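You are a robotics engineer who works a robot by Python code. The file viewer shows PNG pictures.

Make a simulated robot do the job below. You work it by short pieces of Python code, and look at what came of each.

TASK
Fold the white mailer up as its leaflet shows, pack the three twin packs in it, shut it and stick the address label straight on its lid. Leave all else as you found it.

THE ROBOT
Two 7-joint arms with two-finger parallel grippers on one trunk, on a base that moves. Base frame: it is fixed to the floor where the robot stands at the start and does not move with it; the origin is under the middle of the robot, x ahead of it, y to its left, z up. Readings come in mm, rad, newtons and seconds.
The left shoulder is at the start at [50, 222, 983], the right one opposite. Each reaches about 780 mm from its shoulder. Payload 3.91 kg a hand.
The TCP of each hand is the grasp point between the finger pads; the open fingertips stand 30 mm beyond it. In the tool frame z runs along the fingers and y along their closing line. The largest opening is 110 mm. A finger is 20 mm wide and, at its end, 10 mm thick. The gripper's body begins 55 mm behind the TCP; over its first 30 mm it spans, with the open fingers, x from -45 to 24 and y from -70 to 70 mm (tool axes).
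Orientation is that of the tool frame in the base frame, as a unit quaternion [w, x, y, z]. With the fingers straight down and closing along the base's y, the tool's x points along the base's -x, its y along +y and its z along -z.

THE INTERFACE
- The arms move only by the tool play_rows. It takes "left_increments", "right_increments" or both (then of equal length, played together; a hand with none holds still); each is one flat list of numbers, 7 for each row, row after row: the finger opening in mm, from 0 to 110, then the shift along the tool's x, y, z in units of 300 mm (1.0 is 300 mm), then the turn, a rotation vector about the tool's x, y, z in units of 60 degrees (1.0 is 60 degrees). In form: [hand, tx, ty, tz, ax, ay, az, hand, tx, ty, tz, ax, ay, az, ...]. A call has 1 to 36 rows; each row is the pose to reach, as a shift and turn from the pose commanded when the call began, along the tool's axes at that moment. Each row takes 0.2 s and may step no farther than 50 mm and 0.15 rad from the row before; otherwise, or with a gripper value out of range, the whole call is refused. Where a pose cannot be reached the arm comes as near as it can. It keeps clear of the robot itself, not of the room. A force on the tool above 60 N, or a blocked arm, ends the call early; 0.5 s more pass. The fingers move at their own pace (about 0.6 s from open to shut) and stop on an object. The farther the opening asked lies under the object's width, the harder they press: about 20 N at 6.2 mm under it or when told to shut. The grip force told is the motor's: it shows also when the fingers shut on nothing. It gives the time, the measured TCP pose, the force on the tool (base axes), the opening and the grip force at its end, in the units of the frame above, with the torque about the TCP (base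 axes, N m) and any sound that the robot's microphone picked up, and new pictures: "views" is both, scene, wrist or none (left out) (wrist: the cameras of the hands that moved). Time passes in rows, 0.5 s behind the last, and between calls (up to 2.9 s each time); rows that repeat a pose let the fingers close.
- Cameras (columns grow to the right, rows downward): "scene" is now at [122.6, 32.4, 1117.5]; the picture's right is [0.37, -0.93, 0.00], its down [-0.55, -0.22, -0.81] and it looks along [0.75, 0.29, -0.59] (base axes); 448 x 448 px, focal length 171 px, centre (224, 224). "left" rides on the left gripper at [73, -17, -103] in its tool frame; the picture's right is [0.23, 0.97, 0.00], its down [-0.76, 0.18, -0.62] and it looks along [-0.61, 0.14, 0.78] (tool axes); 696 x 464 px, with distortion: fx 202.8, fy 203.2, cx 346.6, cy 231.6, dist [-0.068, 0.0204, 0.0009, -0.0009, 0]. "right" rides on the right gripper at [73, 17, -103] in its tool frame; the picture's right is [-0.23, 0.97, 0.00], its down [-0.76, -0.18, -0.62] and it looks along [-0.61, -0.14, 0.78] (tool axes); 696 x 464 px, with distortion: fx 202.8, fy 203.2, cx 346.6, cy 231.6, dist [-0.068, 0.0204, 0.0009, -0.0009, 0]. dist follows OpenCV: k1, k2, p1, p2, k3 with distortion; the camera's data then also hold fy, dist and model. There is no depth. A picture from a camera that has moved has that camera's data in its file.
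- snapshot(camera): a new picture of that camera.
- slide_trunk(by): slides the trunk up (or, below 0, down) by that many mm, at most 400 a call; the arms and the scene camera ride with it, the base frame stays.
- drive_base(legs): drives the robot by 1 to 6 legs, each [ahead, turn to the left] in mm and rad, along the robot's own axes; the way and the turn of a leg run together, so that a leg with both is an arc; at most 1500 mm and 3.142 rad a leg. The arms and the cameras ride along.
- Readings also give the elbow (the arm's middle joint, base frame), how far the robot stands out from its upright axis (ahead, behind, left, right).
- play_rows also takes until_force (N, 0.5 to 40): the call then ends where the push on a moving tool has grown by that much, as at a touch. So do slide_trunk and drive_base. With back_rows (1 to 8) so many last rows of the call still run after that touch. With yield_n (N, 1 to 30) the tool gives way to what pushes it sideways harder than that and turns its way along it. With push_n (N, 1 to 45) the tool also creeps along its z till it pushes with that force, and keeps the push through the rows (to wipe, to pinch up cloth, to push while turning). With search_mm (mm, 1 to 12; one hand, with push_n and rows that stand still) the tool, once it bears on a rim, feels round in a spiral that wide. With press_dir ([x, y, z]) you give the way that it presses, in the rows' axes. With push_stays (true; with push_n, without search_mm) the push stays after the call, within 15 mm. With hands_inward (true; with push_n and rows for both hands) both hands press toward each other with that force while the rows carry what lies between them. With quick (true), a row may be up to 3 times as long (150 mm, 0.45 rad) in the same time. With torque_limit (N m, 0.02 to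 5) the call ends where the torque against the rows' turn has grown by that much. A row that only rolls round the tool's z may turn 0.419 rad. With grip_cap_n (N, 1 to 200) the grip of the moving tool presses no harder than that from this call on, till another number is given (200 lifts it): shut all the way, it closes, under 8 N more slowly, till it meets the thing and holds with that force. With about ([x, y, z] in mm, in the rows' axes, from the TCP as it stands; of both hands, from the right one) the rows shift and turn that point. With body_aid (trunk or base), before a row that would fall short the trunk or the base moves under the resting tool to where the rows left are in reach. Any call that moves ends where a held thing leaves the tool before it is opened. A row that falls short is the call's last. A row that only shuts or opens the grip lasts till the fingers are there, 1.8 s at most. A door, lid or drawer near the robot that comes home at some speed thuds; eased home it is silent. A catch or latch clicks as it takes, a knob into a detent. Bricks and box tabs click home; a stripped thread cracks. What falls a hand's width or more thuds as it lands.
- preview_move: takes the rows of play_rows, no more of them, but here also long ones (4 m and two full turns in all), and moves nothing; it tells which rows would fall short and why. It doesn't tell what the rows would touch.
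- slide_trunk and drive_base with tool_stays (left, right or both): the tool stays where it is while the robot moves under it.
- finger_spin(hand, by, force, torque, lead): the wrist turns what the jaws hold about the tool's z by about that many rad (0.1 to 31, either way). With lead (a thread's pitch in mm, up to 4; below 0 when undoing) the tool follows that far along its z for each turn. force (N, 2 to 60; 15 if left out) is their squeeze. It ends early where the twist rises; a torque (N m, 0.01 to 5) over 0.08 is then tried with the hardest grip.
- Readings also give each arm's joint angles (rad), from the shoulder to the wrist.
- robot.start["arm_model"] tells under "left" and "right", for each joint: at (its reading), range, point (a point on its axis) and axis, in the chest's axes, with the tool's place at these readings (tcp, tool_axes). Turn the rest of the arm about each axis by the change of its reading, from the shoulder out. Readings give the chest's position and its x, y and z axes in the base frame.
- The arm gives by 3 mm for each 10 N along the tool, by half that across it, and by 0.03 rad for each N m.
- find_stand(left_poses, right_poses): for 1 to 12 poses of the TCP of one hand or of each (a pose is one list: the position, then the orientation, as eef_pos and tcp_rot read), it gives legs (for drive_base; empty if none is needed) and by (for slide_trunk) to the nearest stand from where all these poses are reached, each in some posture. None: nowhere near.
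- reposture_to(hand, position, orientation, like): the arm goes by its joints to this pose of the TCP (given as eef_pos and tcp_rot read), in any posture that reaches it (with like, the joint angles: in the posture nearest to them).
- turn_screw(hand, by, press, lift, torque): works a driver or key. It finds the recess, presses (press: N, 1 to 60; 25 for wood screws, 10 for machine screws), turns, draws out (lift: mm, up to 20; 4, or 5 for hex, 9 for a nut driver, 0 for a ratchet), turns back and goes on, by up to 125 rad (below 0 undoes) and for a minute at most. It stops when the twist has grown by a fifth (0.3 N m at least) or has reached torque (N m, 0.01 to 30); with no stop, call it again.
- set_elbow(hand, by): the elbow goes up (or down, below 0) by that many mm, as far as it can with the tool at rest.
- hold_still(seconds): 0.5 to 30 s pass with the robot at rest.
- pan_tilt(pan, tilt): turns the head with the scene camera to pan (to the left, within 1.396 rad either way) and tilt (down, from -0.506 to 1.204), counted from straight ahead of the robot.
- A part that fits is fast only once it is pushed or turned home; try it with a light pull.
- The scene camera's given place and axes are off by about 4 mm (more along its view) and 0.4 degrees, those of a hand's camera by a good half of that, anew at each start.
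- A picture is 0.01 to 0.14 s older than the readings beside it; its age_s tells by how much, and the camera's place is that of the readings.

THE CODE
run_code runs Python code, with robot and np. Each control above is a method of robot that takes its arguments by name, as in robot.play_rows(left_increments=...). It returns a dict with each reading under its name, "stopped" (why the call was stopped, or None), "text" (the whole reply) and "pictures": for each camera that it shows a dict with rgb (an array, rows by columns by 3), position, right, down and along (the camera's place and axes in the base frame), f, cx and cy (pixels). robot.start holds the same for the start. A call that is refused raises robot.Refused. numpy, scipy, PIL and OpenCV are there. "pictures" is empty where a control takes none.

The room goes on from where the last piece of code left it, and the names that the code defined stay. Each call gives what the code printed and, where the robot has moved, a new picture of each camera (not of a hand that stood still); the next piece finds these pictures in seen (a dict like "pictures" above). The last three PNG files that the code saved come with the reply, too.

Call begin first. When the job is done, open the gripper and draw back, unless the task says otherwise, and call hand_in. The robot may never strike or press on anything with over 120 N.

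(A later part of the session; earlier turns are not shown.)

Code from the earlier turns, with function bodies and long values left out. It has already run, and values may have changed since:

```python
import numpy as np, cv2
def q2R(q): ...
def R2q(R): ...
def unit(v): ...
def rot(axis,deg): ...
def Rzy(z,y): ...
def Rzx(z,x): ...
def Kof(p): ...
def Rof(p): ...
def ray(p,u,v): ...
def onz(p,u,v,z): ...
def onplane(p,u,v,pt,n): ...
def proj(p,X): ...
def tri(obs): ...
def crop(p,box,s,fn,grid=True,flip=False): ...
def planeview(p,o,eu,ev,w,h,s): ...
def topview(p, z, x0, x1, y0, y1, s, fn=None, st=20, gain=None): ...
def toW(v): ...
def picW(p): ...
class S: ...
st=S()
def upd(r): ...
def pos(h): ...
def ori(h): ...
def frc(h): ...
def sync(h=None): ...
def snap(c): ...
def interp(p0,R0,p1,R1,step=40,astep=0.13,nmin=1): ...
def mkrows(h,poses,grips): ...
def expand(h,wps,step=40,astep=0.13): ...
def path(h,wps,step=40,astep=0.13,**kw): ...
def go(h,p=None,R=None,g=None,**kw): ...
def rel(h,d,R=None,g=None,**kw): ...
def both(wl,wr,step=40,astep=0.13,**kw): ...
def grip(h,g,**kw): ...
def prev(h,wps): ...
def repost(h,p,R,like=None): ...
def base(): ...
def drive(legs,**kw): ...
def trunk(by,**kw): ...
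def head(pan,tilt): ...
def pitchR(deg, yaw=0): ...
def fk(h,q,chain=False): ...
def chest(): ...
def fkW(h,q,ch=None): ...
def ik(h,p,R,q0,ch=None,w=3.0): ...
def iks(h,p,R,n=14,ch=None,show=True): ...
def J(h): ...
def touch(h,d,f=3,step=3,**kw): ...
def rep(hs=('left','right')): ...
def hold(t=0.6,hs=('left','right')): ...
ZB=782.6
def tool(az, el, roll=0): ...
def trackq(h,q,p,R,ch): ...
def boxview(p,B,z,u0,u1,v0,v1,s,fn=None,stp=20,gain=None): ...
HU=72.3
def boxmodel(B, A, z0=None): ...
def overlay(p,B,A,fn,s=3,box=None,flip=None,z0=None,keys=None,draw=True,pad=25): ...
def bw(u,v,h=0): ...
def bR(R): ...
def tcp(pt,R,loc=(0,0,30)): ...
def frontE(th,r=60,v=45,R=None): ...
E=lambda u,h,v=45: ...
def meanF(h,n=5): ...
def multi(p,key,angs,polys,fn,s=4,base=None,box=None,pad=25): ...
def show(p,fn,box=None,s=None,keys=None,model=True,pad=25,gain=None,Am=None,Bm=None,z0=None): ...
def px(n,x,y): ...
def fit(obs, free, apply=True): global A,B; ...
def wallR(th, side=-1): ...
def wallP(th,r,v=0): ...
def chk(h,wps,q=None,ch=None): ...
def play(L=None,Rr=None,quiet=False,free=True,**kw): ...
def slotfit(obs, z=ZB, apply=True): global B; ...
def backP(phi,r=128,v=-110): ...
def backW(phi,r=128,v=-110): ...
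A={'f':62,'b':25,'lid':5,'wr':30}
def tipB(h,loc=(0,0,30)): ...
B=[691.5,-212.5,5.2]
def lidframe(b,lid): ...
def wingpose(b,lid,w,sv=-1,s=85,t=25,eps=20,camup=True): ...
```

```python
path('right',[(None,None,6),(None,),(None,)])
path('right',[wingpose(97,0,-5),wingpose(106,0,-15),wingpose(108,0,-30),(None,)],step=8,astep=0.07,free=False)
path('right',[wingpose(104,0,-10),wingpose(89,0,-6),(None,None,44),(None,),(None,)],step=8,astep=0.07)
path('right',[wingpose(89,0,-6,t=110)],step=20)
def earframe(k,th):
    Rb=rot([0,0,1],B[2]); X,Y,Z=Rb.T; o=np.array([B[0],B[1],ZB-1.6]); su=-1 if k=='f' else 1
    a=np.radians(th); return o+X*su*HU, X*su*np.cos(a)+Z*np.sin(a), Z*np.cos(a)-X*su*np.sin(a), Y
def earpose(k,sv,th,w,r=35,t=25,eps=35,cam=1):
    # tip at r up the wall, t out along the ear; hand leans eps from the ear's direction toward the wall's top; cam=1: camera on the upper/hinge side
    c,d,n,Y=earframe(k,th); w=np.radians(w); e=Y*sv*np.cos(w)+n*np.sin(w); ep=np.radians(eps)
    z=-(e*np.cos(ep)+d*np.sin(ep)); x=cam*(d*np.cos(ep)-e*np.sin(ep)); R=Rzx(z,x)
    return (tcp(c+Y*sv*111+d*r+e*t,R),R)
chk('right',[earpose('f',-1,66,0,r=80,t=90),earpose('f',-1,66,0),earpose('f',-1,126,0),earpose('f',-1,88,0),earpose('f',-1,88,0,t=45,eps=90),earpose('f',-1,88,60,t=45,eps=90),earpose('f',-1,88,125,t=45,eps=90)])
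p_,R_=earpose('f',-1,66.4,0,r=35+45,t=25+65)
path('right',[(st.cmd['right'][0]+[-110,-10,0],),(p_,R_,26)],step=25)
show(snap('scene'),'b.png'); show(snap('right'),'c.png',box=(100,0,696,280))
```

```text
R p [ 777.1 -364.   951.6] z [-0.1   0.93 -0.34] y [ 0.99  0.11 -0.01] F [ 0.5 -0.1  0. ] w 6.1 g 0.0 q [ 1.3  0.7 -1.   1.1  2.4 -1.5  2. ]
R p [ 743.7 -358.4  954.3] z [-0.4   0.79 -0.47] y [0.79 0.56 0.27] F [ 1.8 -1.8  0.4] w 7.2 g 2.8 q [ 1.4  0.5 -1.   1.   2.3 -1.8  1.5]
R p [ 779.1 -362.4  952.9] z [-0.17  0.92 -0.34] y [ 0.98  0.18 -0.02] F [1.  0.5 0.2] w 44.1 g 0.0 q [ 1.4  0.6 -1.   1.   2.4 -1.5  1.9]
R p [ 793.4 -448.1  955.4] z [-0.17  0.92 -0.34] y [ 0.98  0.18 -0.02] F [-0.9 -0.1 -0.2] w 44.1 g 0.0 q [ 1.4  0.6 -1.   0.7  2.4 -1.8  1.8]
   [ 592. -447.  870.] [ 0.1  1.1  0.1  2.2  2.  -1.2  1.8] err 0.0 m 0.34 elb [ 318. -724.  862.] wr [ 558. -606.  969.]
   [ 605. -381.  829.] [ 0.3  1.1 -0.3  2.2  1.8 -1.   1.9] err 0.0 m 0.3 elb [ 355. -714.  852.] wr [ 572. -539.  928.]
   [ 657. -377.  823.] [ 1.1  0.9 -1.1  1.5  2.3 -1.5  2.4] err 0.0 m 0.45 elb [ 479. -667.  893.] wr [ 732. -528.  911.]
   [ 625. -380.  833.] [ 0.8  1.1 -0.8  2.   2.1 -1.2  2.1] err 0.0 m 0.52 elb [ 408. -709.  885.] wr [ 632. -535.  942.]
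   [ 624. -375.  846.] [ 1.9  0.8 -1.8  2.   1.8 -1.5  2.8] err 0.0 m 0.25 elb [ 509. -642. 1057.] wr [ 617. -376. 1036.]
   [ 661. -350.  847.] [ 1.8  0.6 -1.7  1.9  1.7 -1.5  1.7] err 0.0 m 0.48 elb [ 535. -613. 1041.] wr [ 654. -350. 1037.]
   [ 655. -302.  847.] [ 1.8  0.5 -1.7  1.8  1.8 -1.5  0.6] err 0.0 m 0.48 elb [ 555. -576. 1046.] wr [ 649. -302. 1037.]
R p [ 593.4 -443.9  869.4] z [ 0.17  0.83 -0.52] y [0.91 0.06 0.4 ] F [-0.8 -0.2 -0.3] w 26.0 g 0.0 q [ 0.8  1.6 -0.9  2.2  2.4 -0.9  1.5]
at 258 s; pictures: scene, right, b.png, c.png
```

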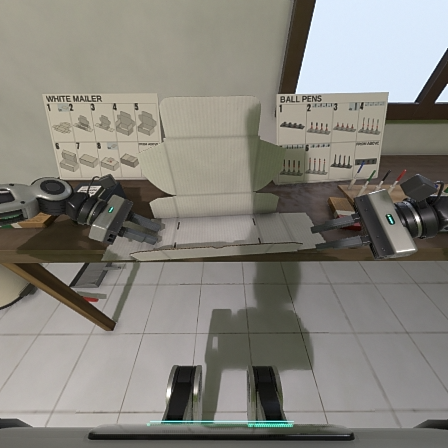

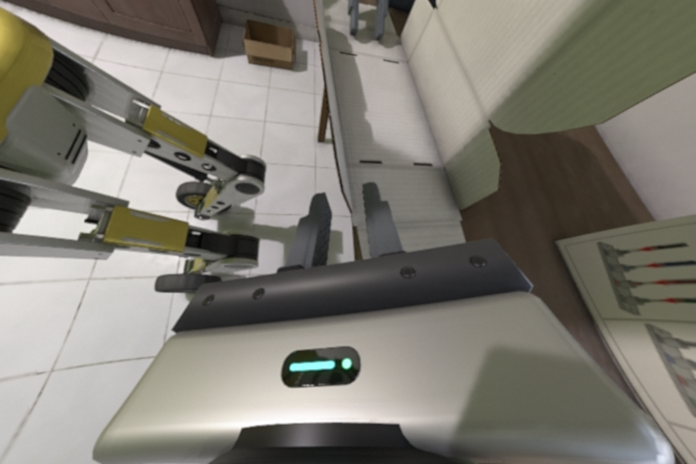

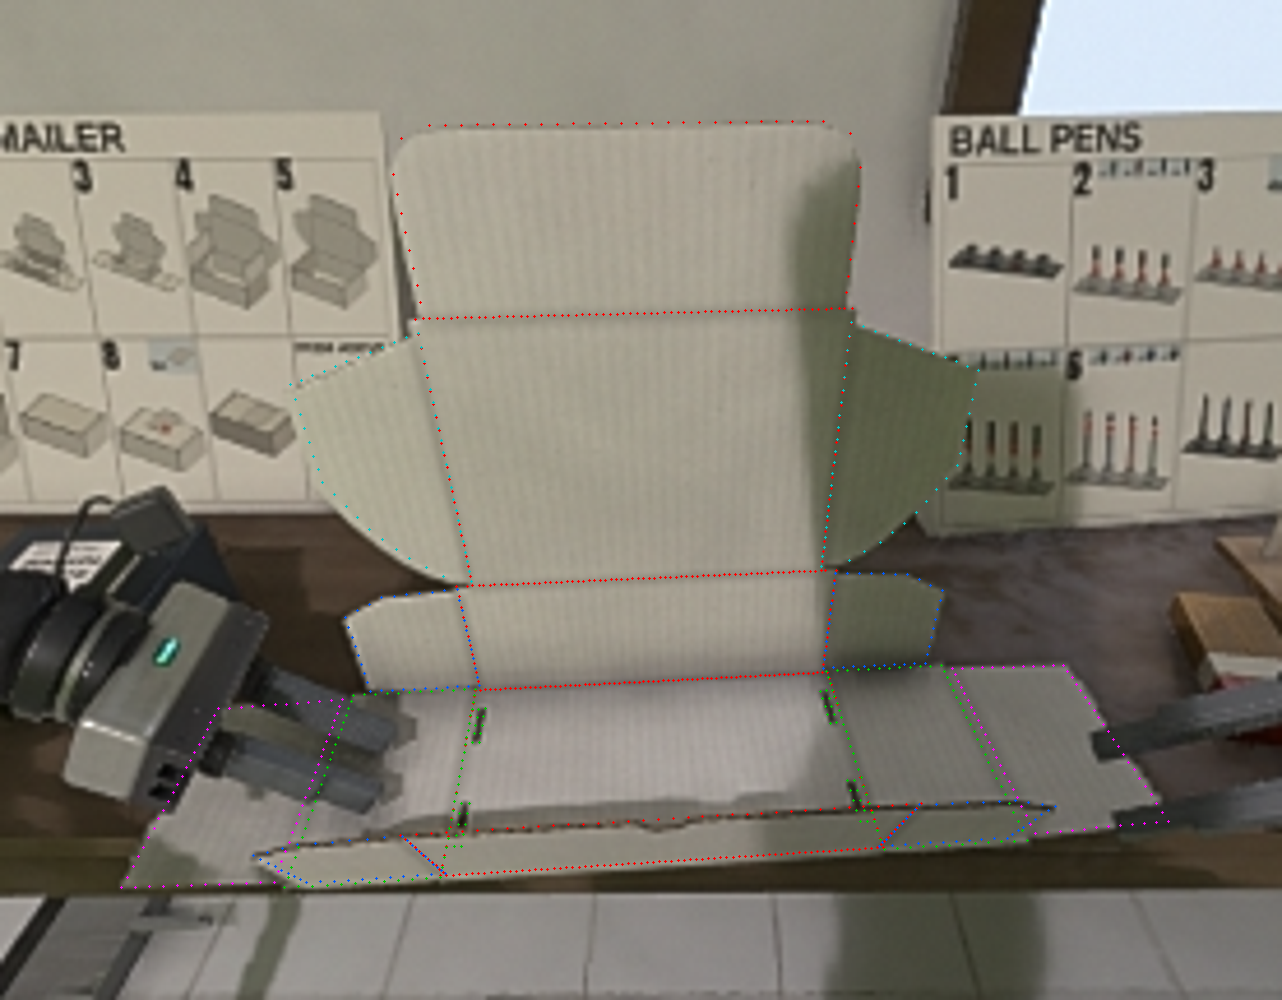

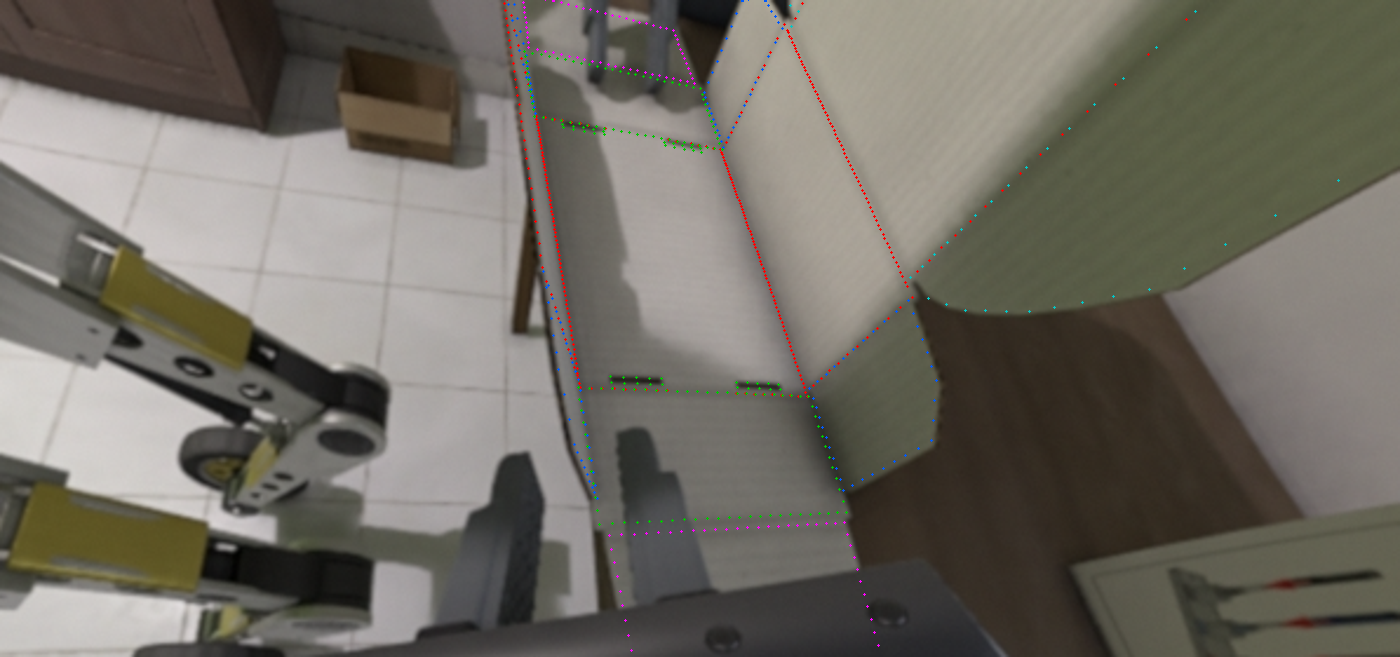

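```python
path('right',[earpose('f',-1,66.4,0,r=40,t=18)],step=12)
grip('right',0)
path('right',[earpose('f',-1,t_,0,r=40,t=18) for t_ in (80,95,110,118,125)]+[(None,),(None,)],step=8,astep=0.08,free=False)
A.update(f=125); show(snap('left'),'a.png',box=(0,0,696,280)); rep('left')
path('right',[earpose('f',-1,t_,0,r=40,t=18) for t_ in (110,98,89)]+[(None,None,30),(None,),(None,)],step=8,astep=0.08,free=False)
A.update(f=88); show(snap('left'),'b.png',box=(0,0,696,280)); show(snap('scene'),'c.png')
```

```text
R p [ 603.2 -374.9  834.2] z [ 0.17  0.83 -0.53] y [0.91 0.07 0.4 ] F [ 0.8  0.1 -0.2] w 26.0 g 0.0 q [ 0.8  1.3 -1.   2.2  2.  -0.8  1.8]
R p [ 603.1 -374.8  834.5] z [ 0.17  0.83 -0.53] y [0.91 0.07 0.4 ] F [-0.  -2.1 -0.3] w 2.4 g 20.3 q [ 0.8  1.3 -1.   2.2  2.  -0.8  1.8]
R p [ 658.2 -371.7  829.5] z [-0.39  0.79 -0.48] y [ 0.82  0.06 -0.57] F [ 0.7 -2.1 -0.9] w 2.4 g 20.0 q [ 1.1  0.9 -1.1  1.5  2.3 -1.5  2.4]
L p [670.7 -33.6 809.5] z [ 0.06 -0.8  -0.6 ] y [-1.   -0.07 -0.  ] F [-0.4  0.4 21.1] w 36.4 g 0.0 q [ 1.7  1.2 -2.   1.8  2.5 -0.9  1.8]
R p [ 622.7 -373.7  838.6] z [-0.05  0.82 -0.57] y [1.   0.07 0.02] F [ 0.5 -0.5  0.5] w 30.6 g 0.1 q [ 1.   1.1 -1.1  2.   2.2 -1.1  2.1]
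at 267 s; pictures: scene, right, a.png, b.png, c.png
```

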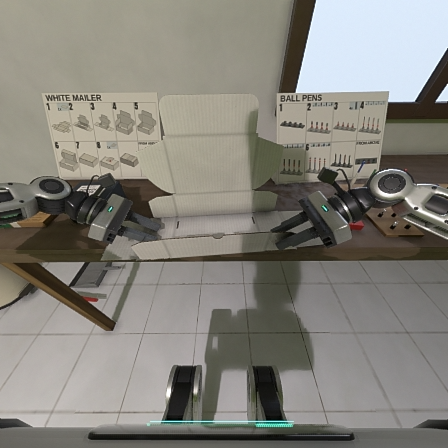

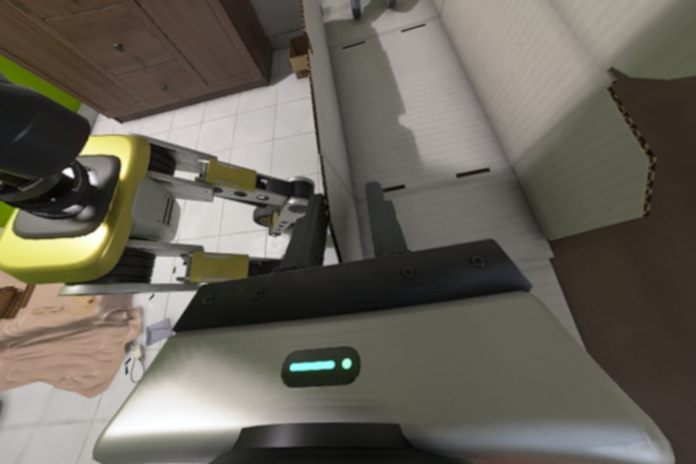

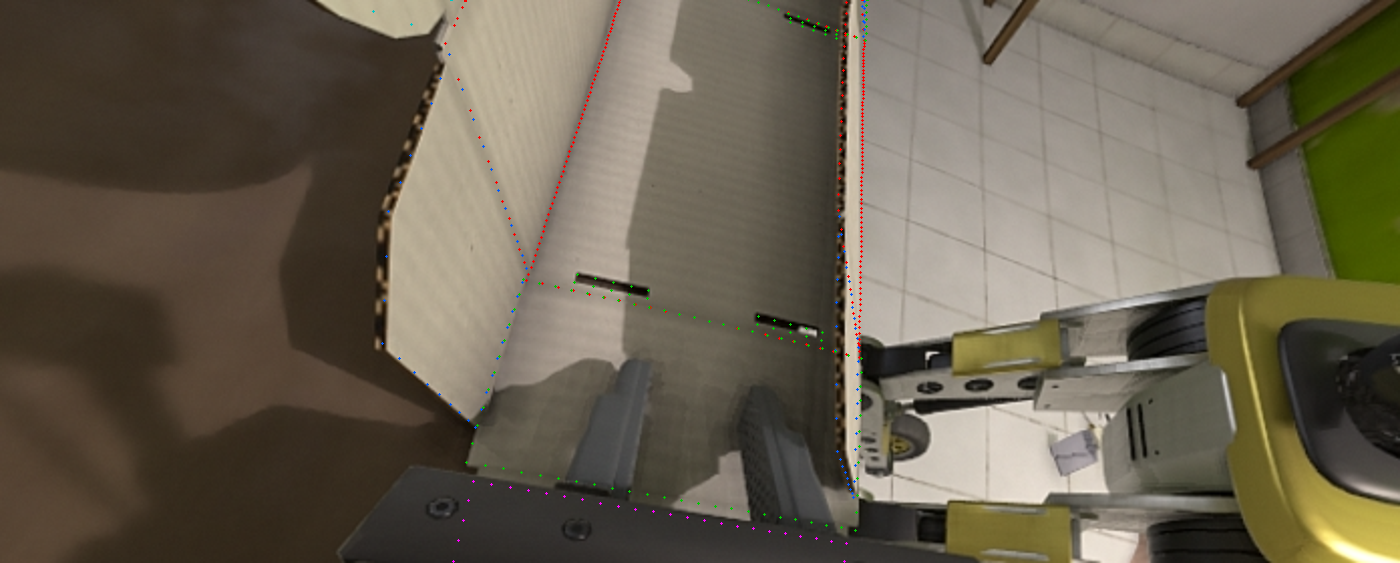

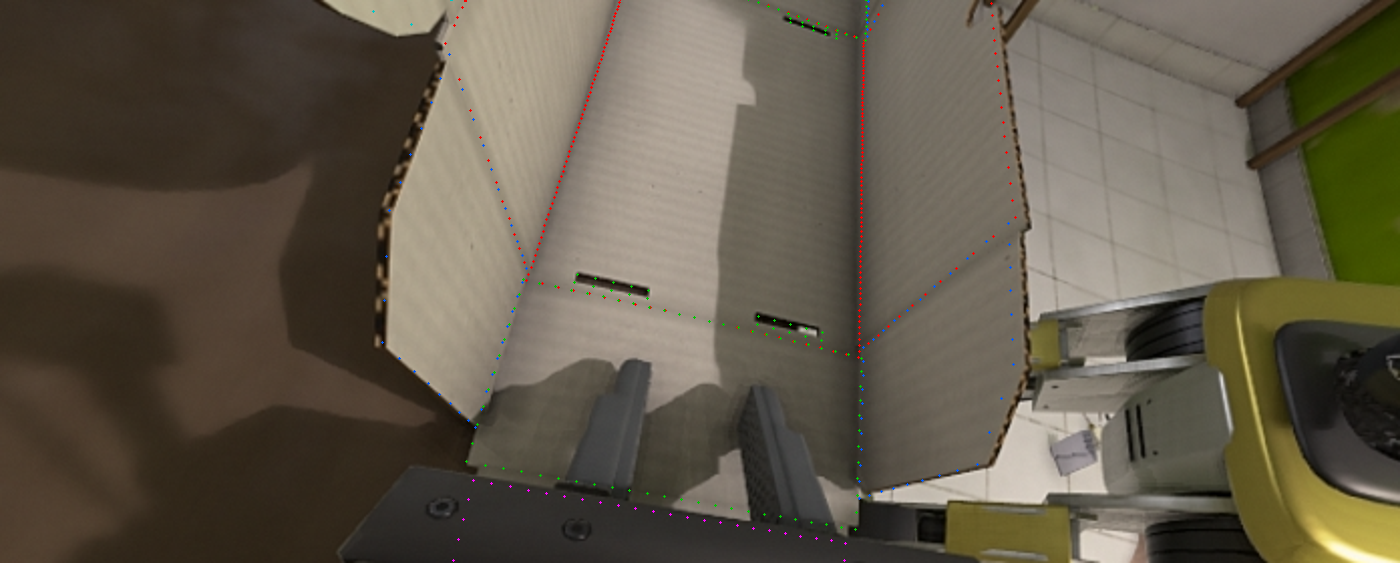

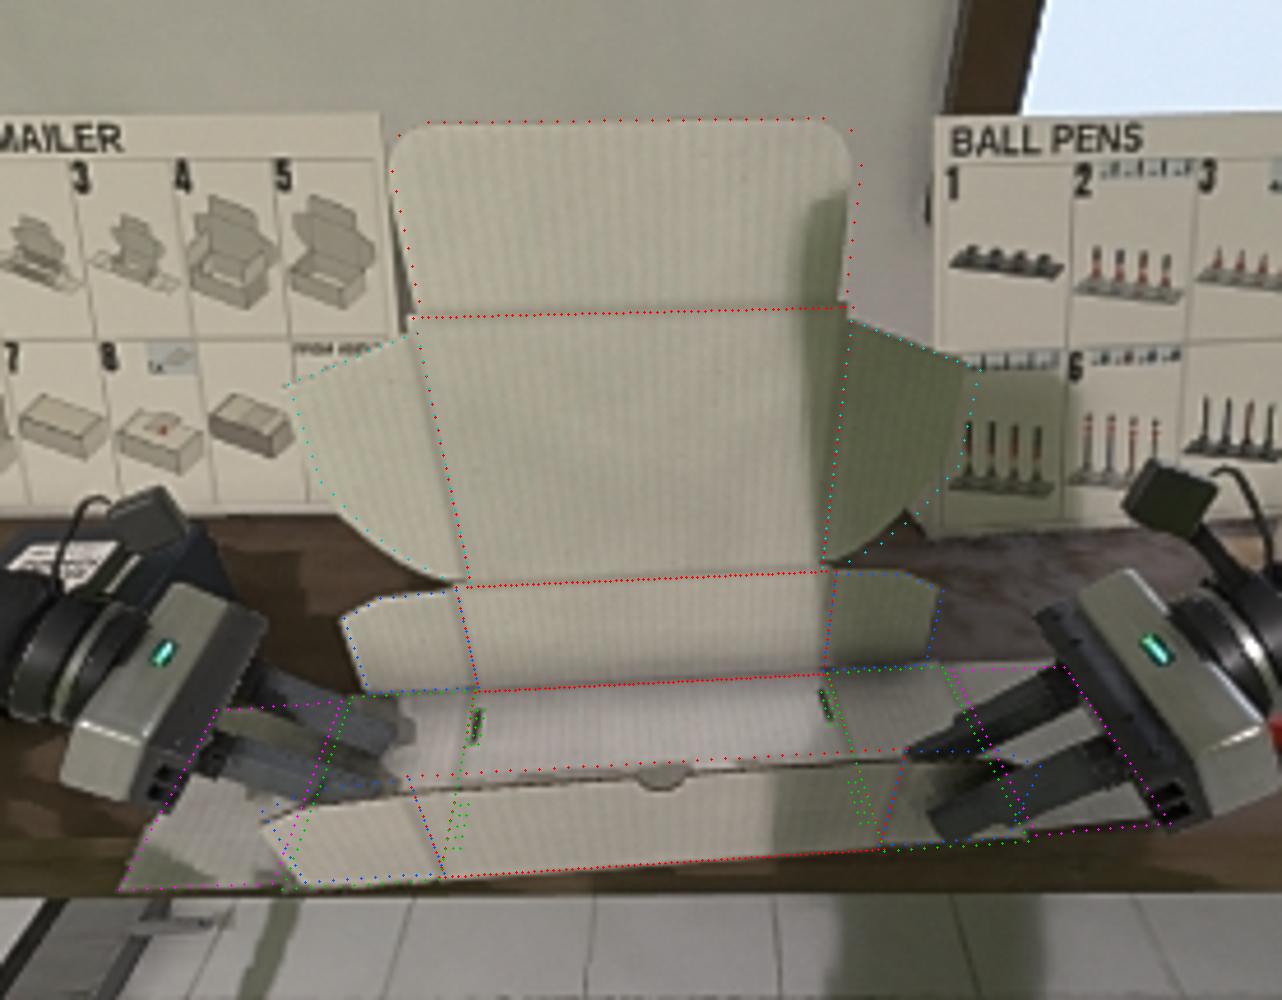

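```python
B=[687.8,-213.4,4.2]
path('right',[earpose('f',-1,84,0,r=45,t=18)],step=12)
grip('right',0)
path('right',[earpose('f',-1,t_,0,r=45,t=18) for t_ in (95,110,120,130)]+[(None,),(None,)],step=8,astep=0.08,free=False)
path('right',[earpose('f',-1,t_,0,r=45,t=18) for t_ in (115,100,90)]+[(None,None,30),(None,),(None,)],step=8,astep=0.08,free=False)
A.update(f=88); show(snap('left'),'b.png',box=(0,0,696,280)); show(snap('scene'),'c.png')
```

```text
R p [ 620.5 -372.5  843.3] z [-0.    0.82 -0.57] y [0.99 0.07 0.1 ] F [-0.1  0.7  0.2] w 30.6 g 0.0 q [ 1.   1.2 -1.   2.   2.1 -1.   2.1]
R p [ 620.5 -372.   842.8] z [-0.    0.82 -0.57] y [0.99 0.07 0.1 ] F [-0.4 -0.2  1.2] w 2.5 g 19.7 q [ 1.   1.2 -1.   2.   2.1 -1.   2.1]
R p [ 665.6 -368.3  830. ] z [-0.43  0.79 -0.44] y [ 0.77  0.06 -0.64] F [-1.4  1.9  1.2] w 2.5 g 19.9 q [ 1.2  0.8 -1.2  1.4  2.4 -1.5  2.4]
R p [ 624.8 -372.   844.1] z [-0.06  0.82 -0.57] y [1.   0.07 0.  ] F [0.2 0.  0.5] w 30.4 g 0.1 q [ 1.   1.1 -1.   2.   2.2 -1.1  2.1]
at 275 s; pictures: scene, right, b.png, c.png
```

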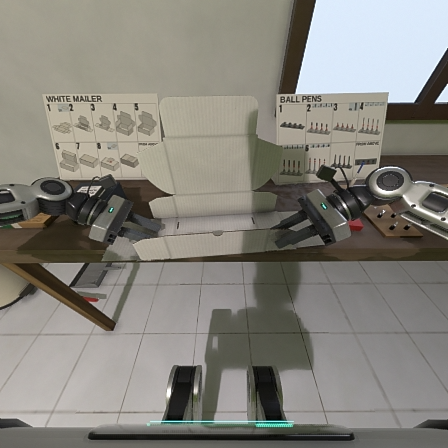

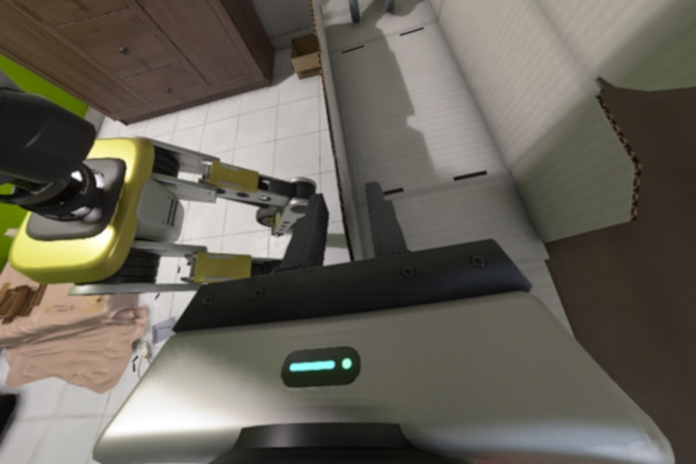

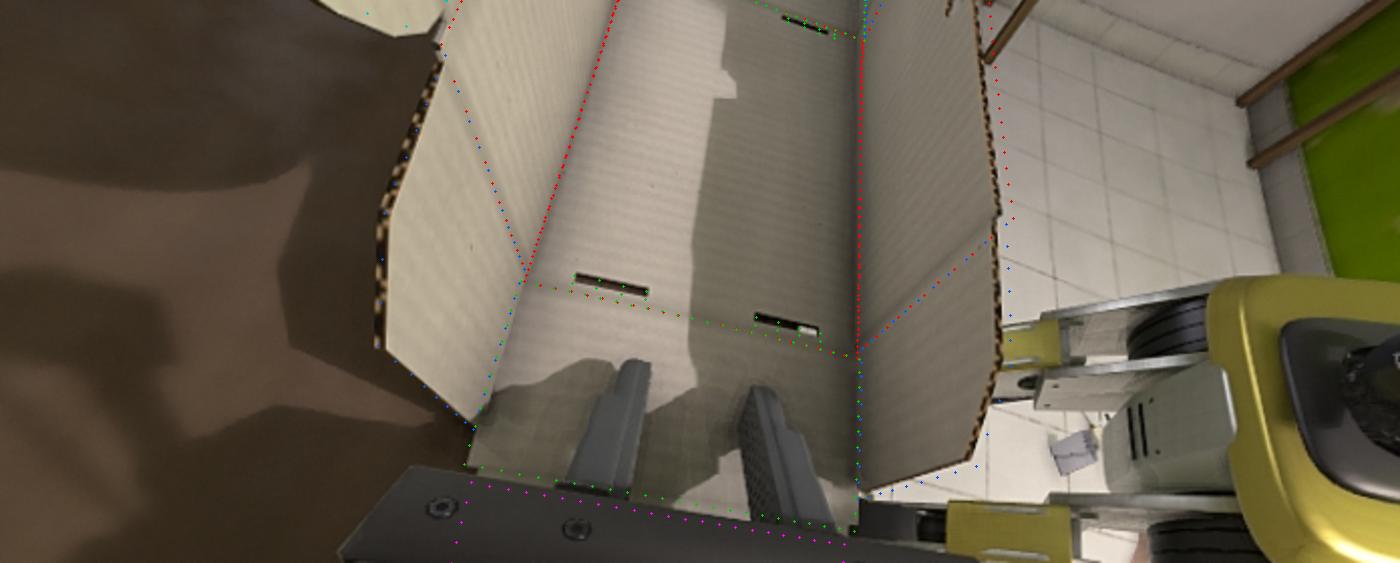

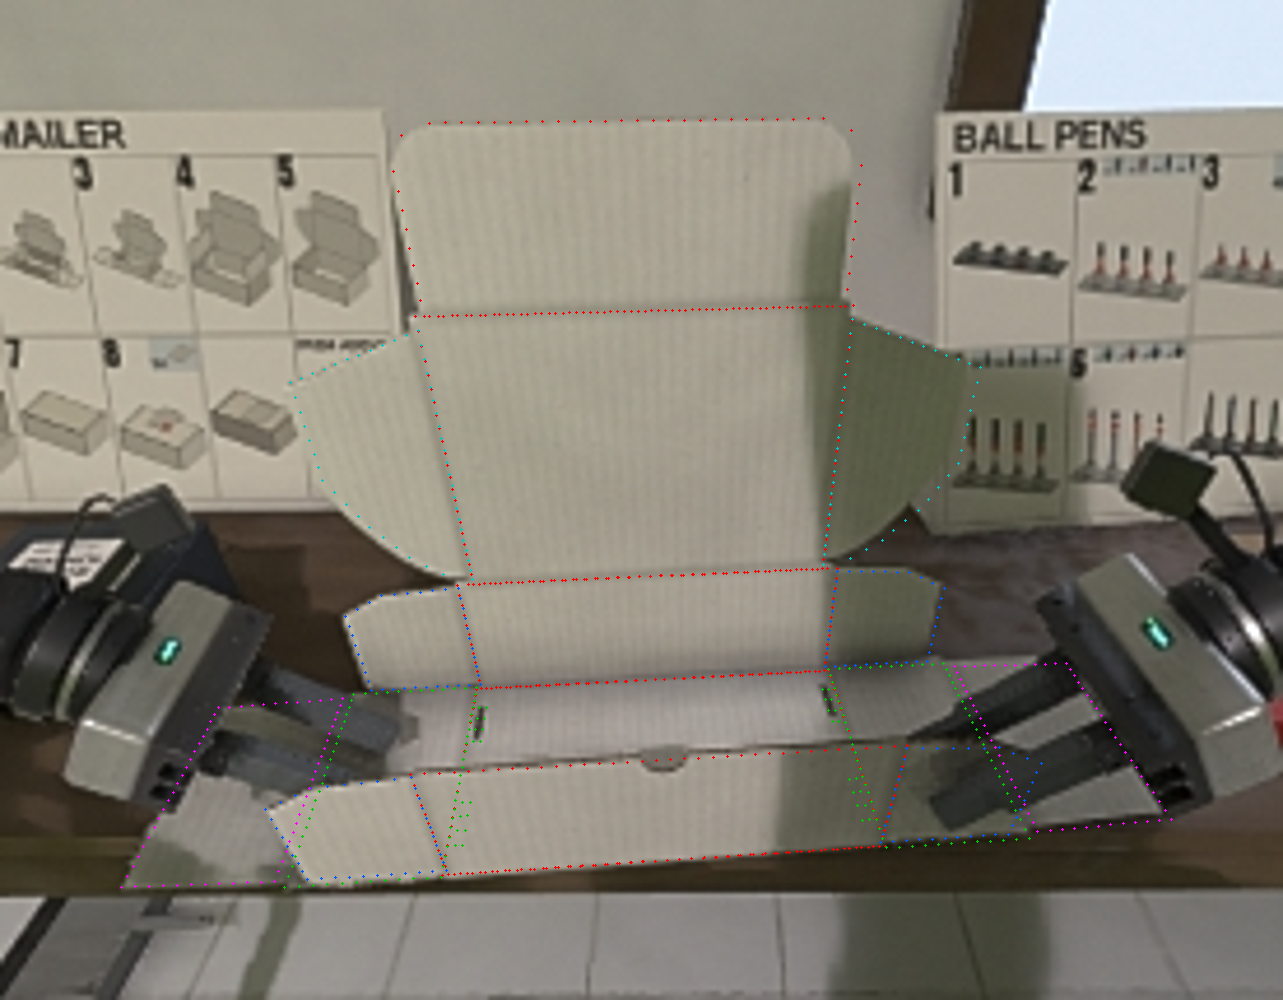

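```python
A.update(f=89.5)
path('right',[earpose('f',-1,89.5,0,r=45,t=45,eps=45),earpose('f',-1,89.5,0,r=30,t=44,eps=90)],step=15)
grip('right',0)
EP=lambda w,r=30: earpose('f',-1,89.5,w,r=r,t=44,eps=90)
path('right',[EP(w) for w in range(10,61,10)],step=8,astep=0.1,free=False)
path('right',[EP(w) for w in list(range(70,121,10))+[124]]+[(None,),(None,)],step=8,astep=0.1,free=False)
A.update(efr=124); show(snap('scene'),'a.png')
path('right',[EP(w) for w in (110,100,90,86)]+[(None,None,28),(None,),(None,)],step=8,astep=0.1,free=False)
path('right',[EP(86,95)],step=15)
A.update(efr=86); show(snap('scene'),'b.png');  show(snap('right'),'c.png',box=(100,0,696,280))
```

```text
R p [ 626.6 -374.5  841.2] z [ 0.01 -0.   -1.  ] y [1.   0.08 0.01] F [-0.6  0.6  0.3] w 30.4 g 0.1 q [ 1.5  0.7 -1.3  2.   1.6 -1.8  2.8]
R p [ 627.9 -373.7  842.6] z [ 0.01 -0.   -1.  ] y [1.   0.08 0.01] F [-1.3  0.9  1.7] w 2.1 g 20.4 q [ 1.5  0.7 -1.3  2.   1.6 -1.8  2.8]
R p [ 663.1 -349.6  841.9] z [ 0. -0. -1.] y [0.43 0.9  0.  ] F [ 0.3 -2.9  2.8] w 2.1 g 19.6 q [ 1.5  0.6 -1.3  1.8  1.6 -1.8  1.7]
R p [ 657.8 -305.2  840.7] z [-0. -0. -1.] y [-0.62  0.78 -0.  ] F [-0.5 -8.5  2.7] w 2.1 g 20.1 q [ 1.5  0.5 -1.3  1.8  1.6 -1.8  0.6]
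R p [ 666.9 -329.5  840.9] z [ 0.01  0.   -1.  ] y [-0.01  1.    0.  ] F [0.2 0.3 0.9] w 28.1 g 0.1 q [ 1.5  0.5 -1.3  1.8  1.5 -1.8  1.2]
R p [ 665.3 -329.2  907.8] z [ 0.01  0.   -1.  ] y [-0.01  1.    0.  ] F [-0.2 -0.3  0.1] w 28.1 g 0.0 q [ 1.7  0.5 -1.4  1.7  1.7 -1.8  1.2]
at 288 s; pictures: scene, right, a.png, b.png, c.png
```

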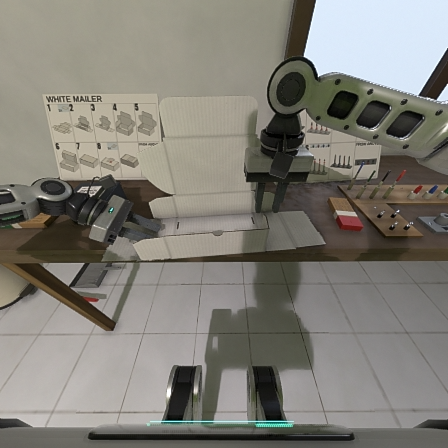

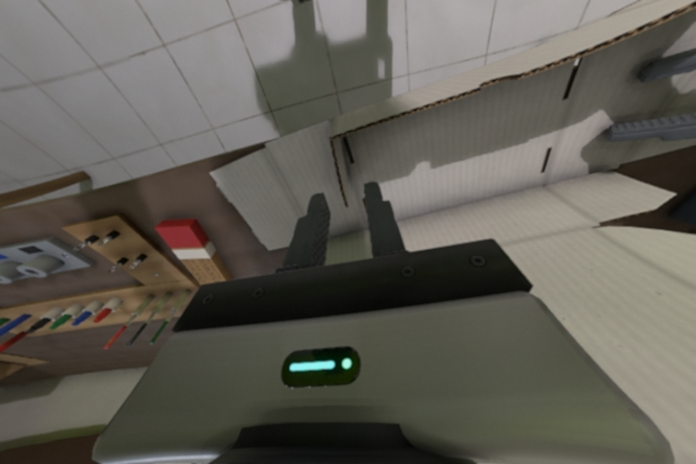

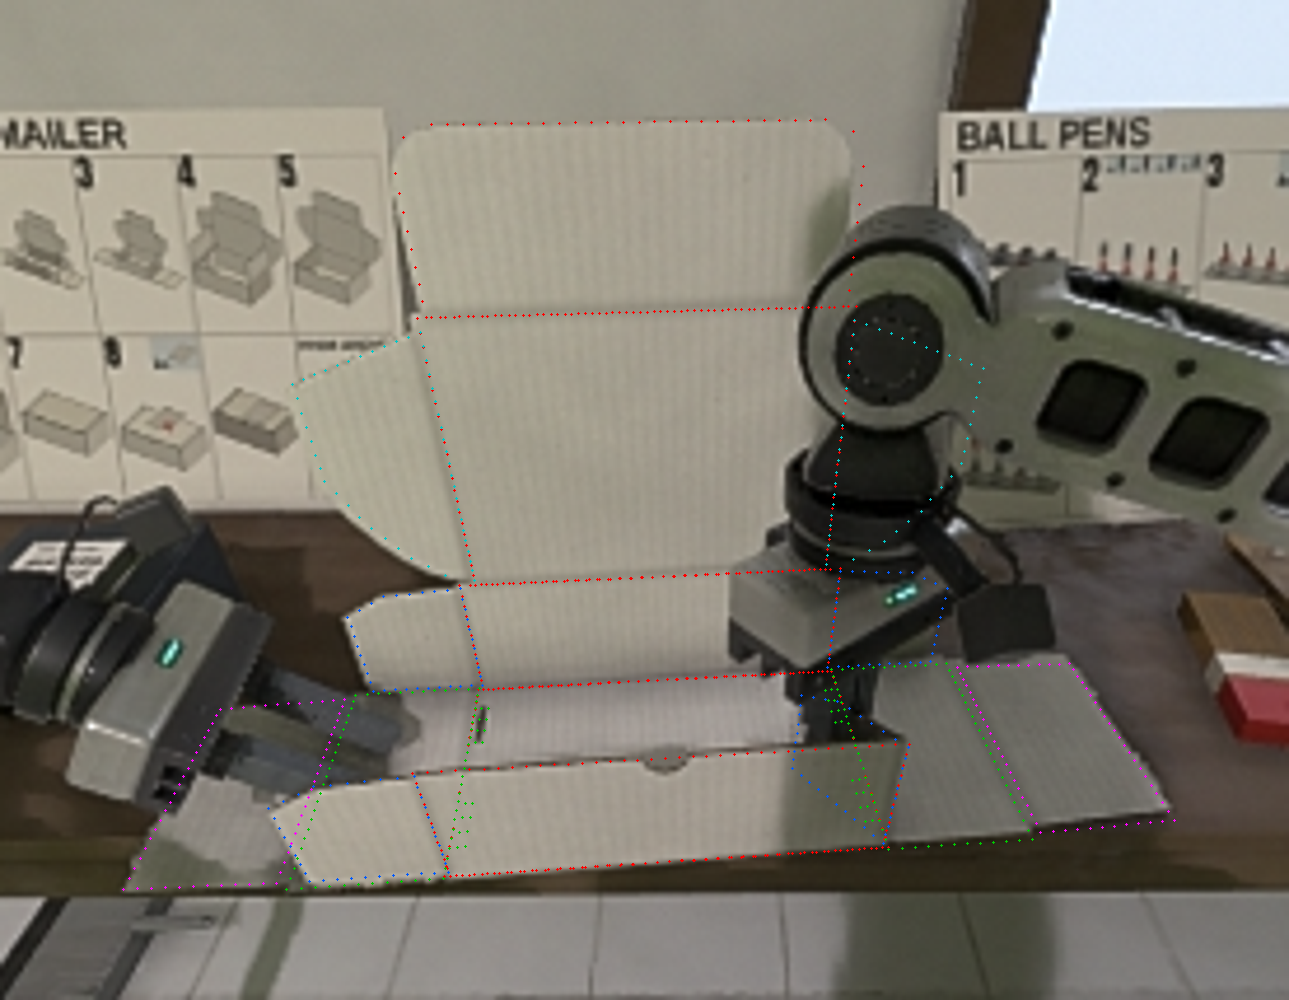

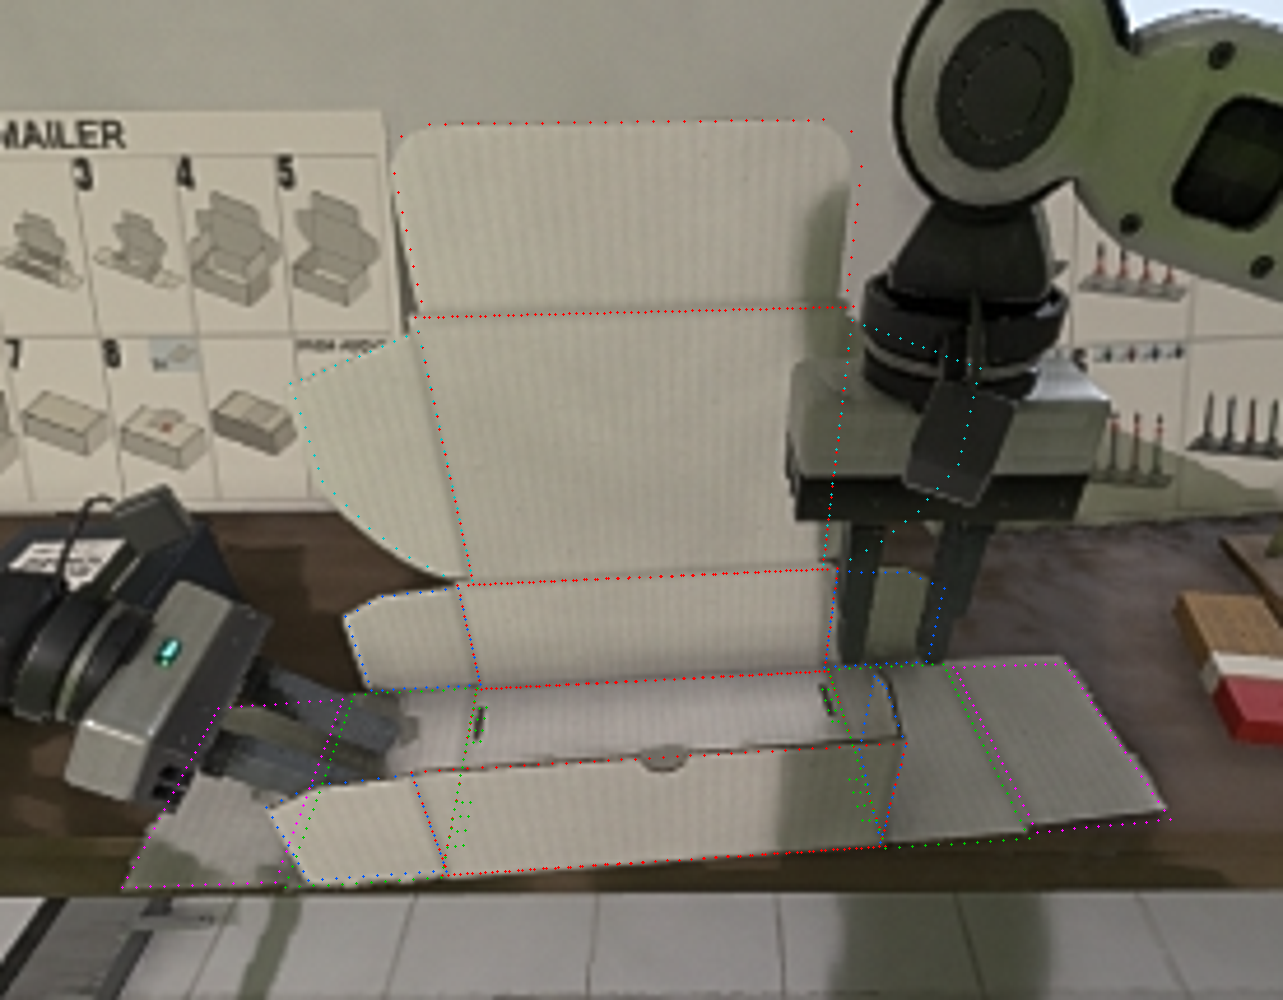

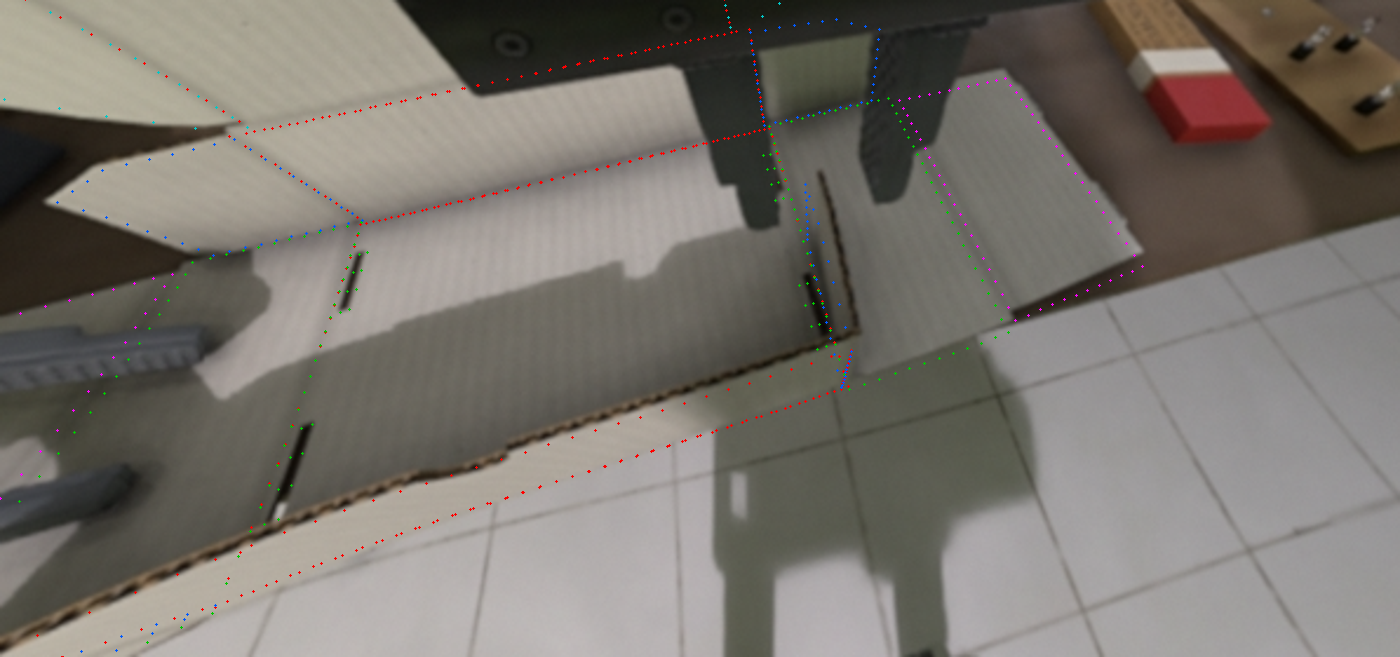

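```python
A.update(efr=84,f=90,wr=-8)
EB=lambda w,r=53,t=40: earpose('b',-1,88,w,r=r,t=t,eps=45)
chk('right',[([660,-440,930],tool(-90,90)),EB(0,53+45,40+45),EB(0),EB(45),EB(90),EB(125)])
path('right',[([660,-440,935],tool(-45,90),26),(EB(0,53+45,40+45)[0]+[-80,-20,20],EB(0)[1]),EB(0,53+40,40+40)],step=30)
show(snap('right'),'c.png',box=(100,0,696,280)); show(snap('scene'),'b.png')
```

```text
[ 660. -440.  930.] [ 2.1  0.8 -1.8  1.8  1.9 -1.7  2.5] err 0.0 m 0.35 elb [ 478. -662. 1089.] wr [ 660. -440. 1120.]
   [ 780. -424.  900.] [ 1.4  0.7 -1.1  1.1  2.1 -1.6  2. ] err 0.0 m 0.41 elb [ 526. -635.  962.] wr [ 794. -558. 1034.]
   [ 775. -380.  855.] [ 1.3  0.7 -1.1  1.2  2.  -1.5  2. ] err 0.0 m 0.47 elb [ 529. -624.  932.] wr [ 789. -513.  989.]
   [ 731. -365.  857.] [ 0.6  0.2 -0.1  2.   0.8 -1.9  2.9] err 0.0 m 0.13 elb [ 480. -515.  764.] wr [ 647. -466.  994.]
   [ 710. -323.  857.] [ 0.4 -0.4 -0.2  2.2 -0.4 -1.9  3. ] err 31.3 m 0.0 elb [ 427. -334.  749.] wr [ 582. -337.  992.]
   [ 718. -287.  857.] [ 0.5 -0.4 -0.3  1.8 -1.1 -1.9  3. ] err 289.6 m 0.0 elb [ 446. -332.  761.] wr [ 641. -272.  965.]
R p [ 778.6 -417.7  894.5] z [-0.08  0.7  -0.71] y [ 1.    0.07 -0.04] F [ 0.1  0.2 -0.4] w 26.4 g 0.2 q [ 1.5  0.7 -1.4  1.1  2.2 -1.5  1.9]
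at 292 s; pictures: scene, right, c.png, b.png
```

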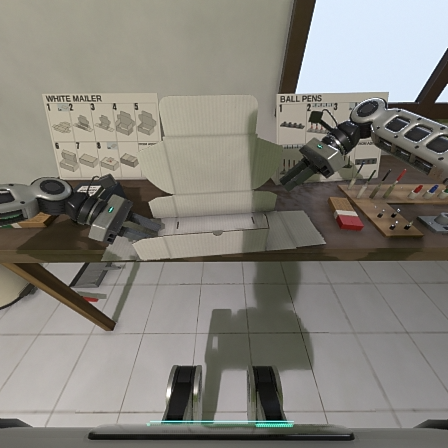

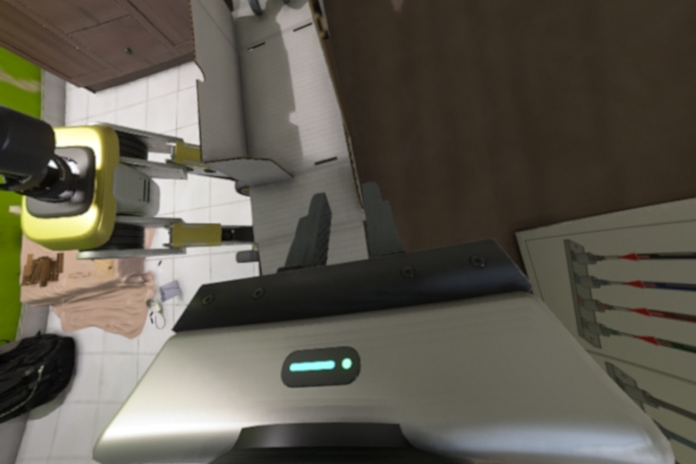

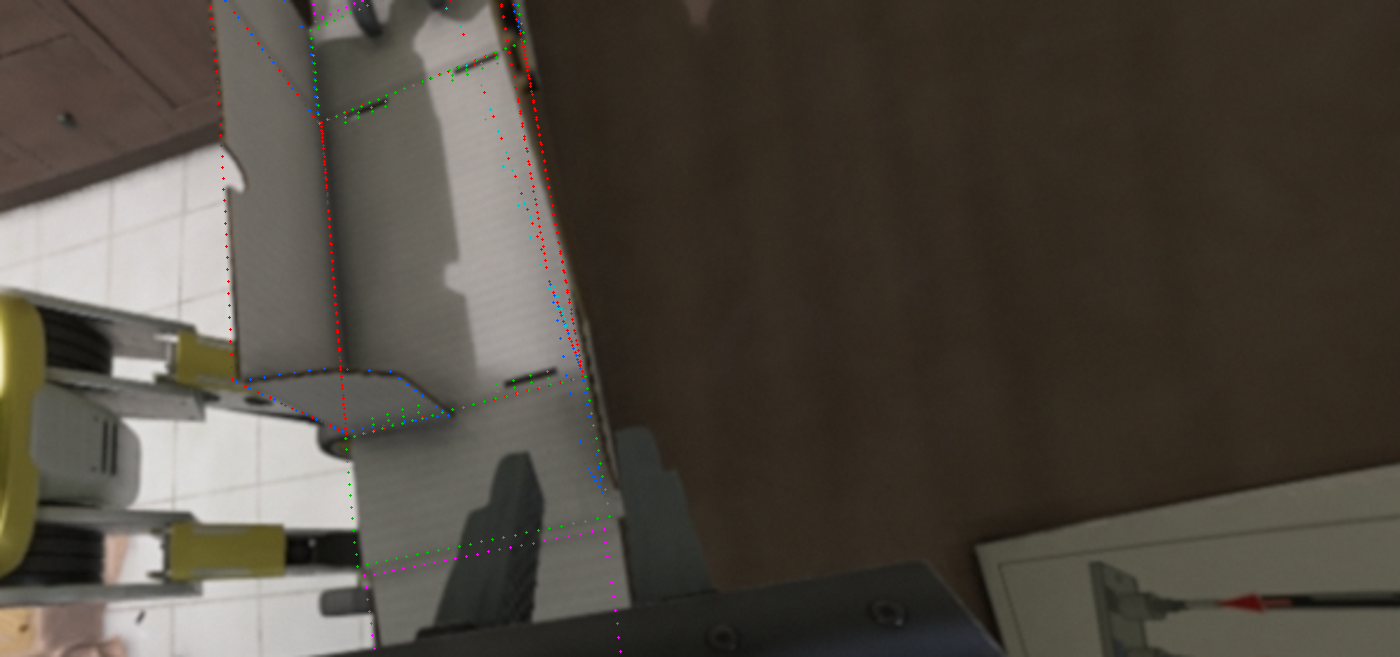

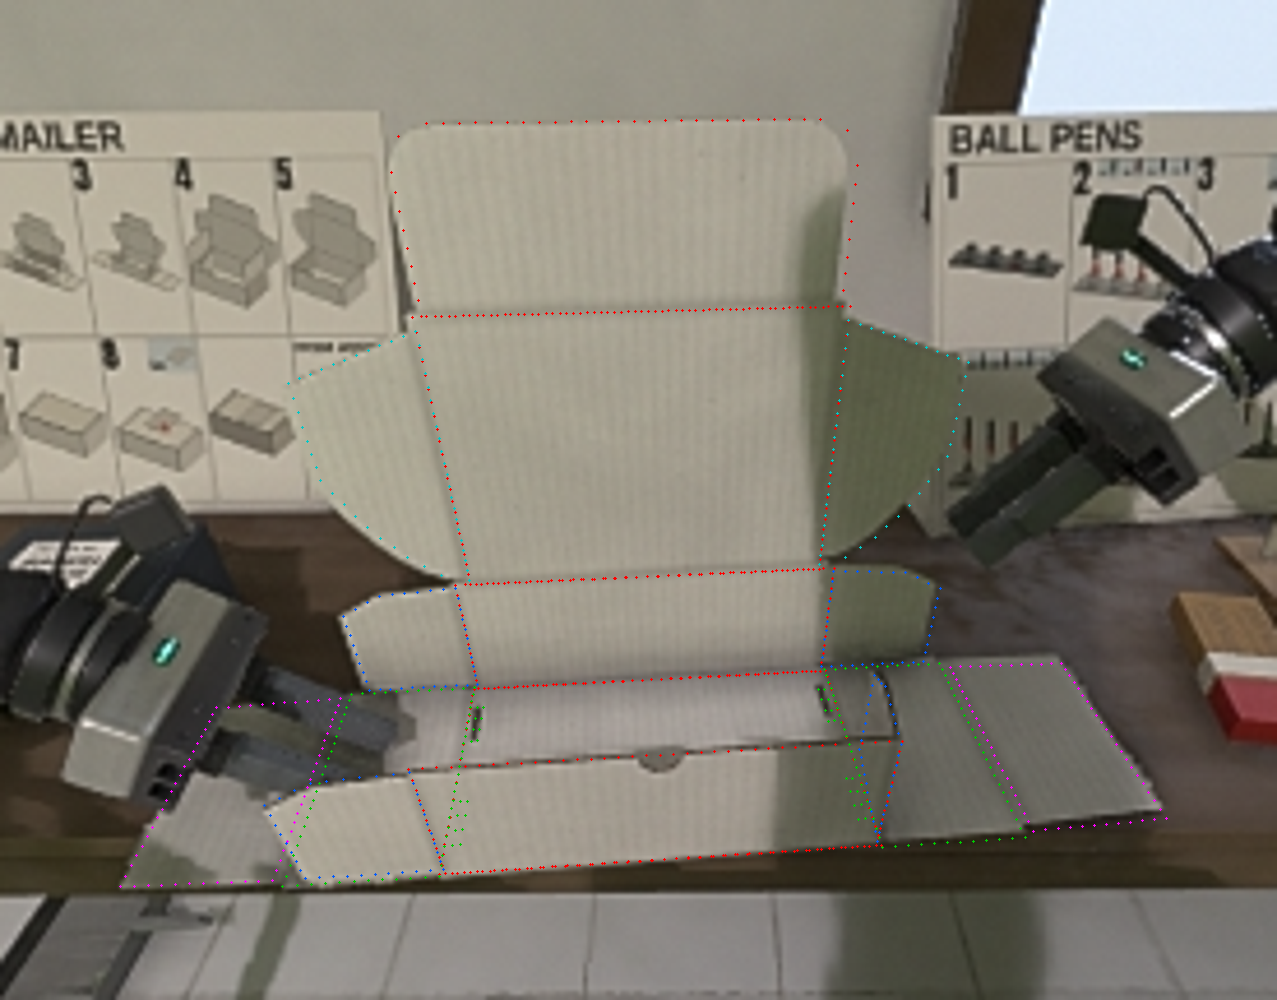

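```python
B=[689.5,-213,4.6]
EB=lambda w,r=50,t=46: earpose('b',-1,88,w,r=r,t=t,eps=49,cam=-1)
p0,R0=EB(0,50+50,46+50); p0=p0+[-40,-40,20]
w=[(p0,st.cmd['right'][1]),(p0,R0@rot([0,0,1],90)),(p0,R0)]
chk('right',w+[EB(0,95,86),EB(0),EB(45),EB(90),EB(125)])
```

```text
[ 744. -473.  924.] [ 1.5  0.9 -1.2  1.3  2.2 -1.6  2. ] err 0.0 m 0.36 elb [ 491. -674.  974.] wr [ 759. -607. 1058.]
   [ 744. -473.  924.] [ 1.5  0.9 -1.2  1.3  2.1 -1.7  0.4] err 0.0 m 0.33 elb [ 494. -671.  980.] wr [ 759. -597. 1067.]
   [ 744. -473.  924.] [ 1.5  0.9 -1.2  1.3  2.1 -1.7 -1.1] err 0.0 m 0.34 elb [ 494. -671.  979.] wr [ 759. -597. 1067.]
   [ 783. -423.  899.] [ 1.5  0.7 -1.1  1.1  2.  -1.6 -1.2] err 0.0 m 0.36 elb [ 531. -628.  966.] wr [ 798. -547. 1042.]
   [ 778. -383.  854.] [ 1.3  0.6 -1.1  1.2  1.9 -1.5 -1.1] err 0.0 m 0.43 elb [ 534. -618.  936.] wr [ 793. -507.  997.]
   [ 730. -368.  855.] [ 1.3  0.9 -1.1  1.9  1.4 -1.1  0.1] err 0.0 m 0.57 elb [ 477. -680.  936.] wr [ 655. -462. 1002.]
   [ 708. -323.  856.] [ 1.7  0.6 -1.6  2.1  1.  -1.4  1.4] err 0.0 m 0.39 elb [ 538. -617. 1009.] wr [ 588. -333. 1004.]
   [ 716. -284.  855.] [ 1.9  0.2 -1.9  1.8  1.3 -1.6  2.1] err 0.0 m 0.39 elb [ 570. -495. 1080.] wr [ 614. -221. 1002.]
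at 292 s; pictures: none, as the robot has not moved
```

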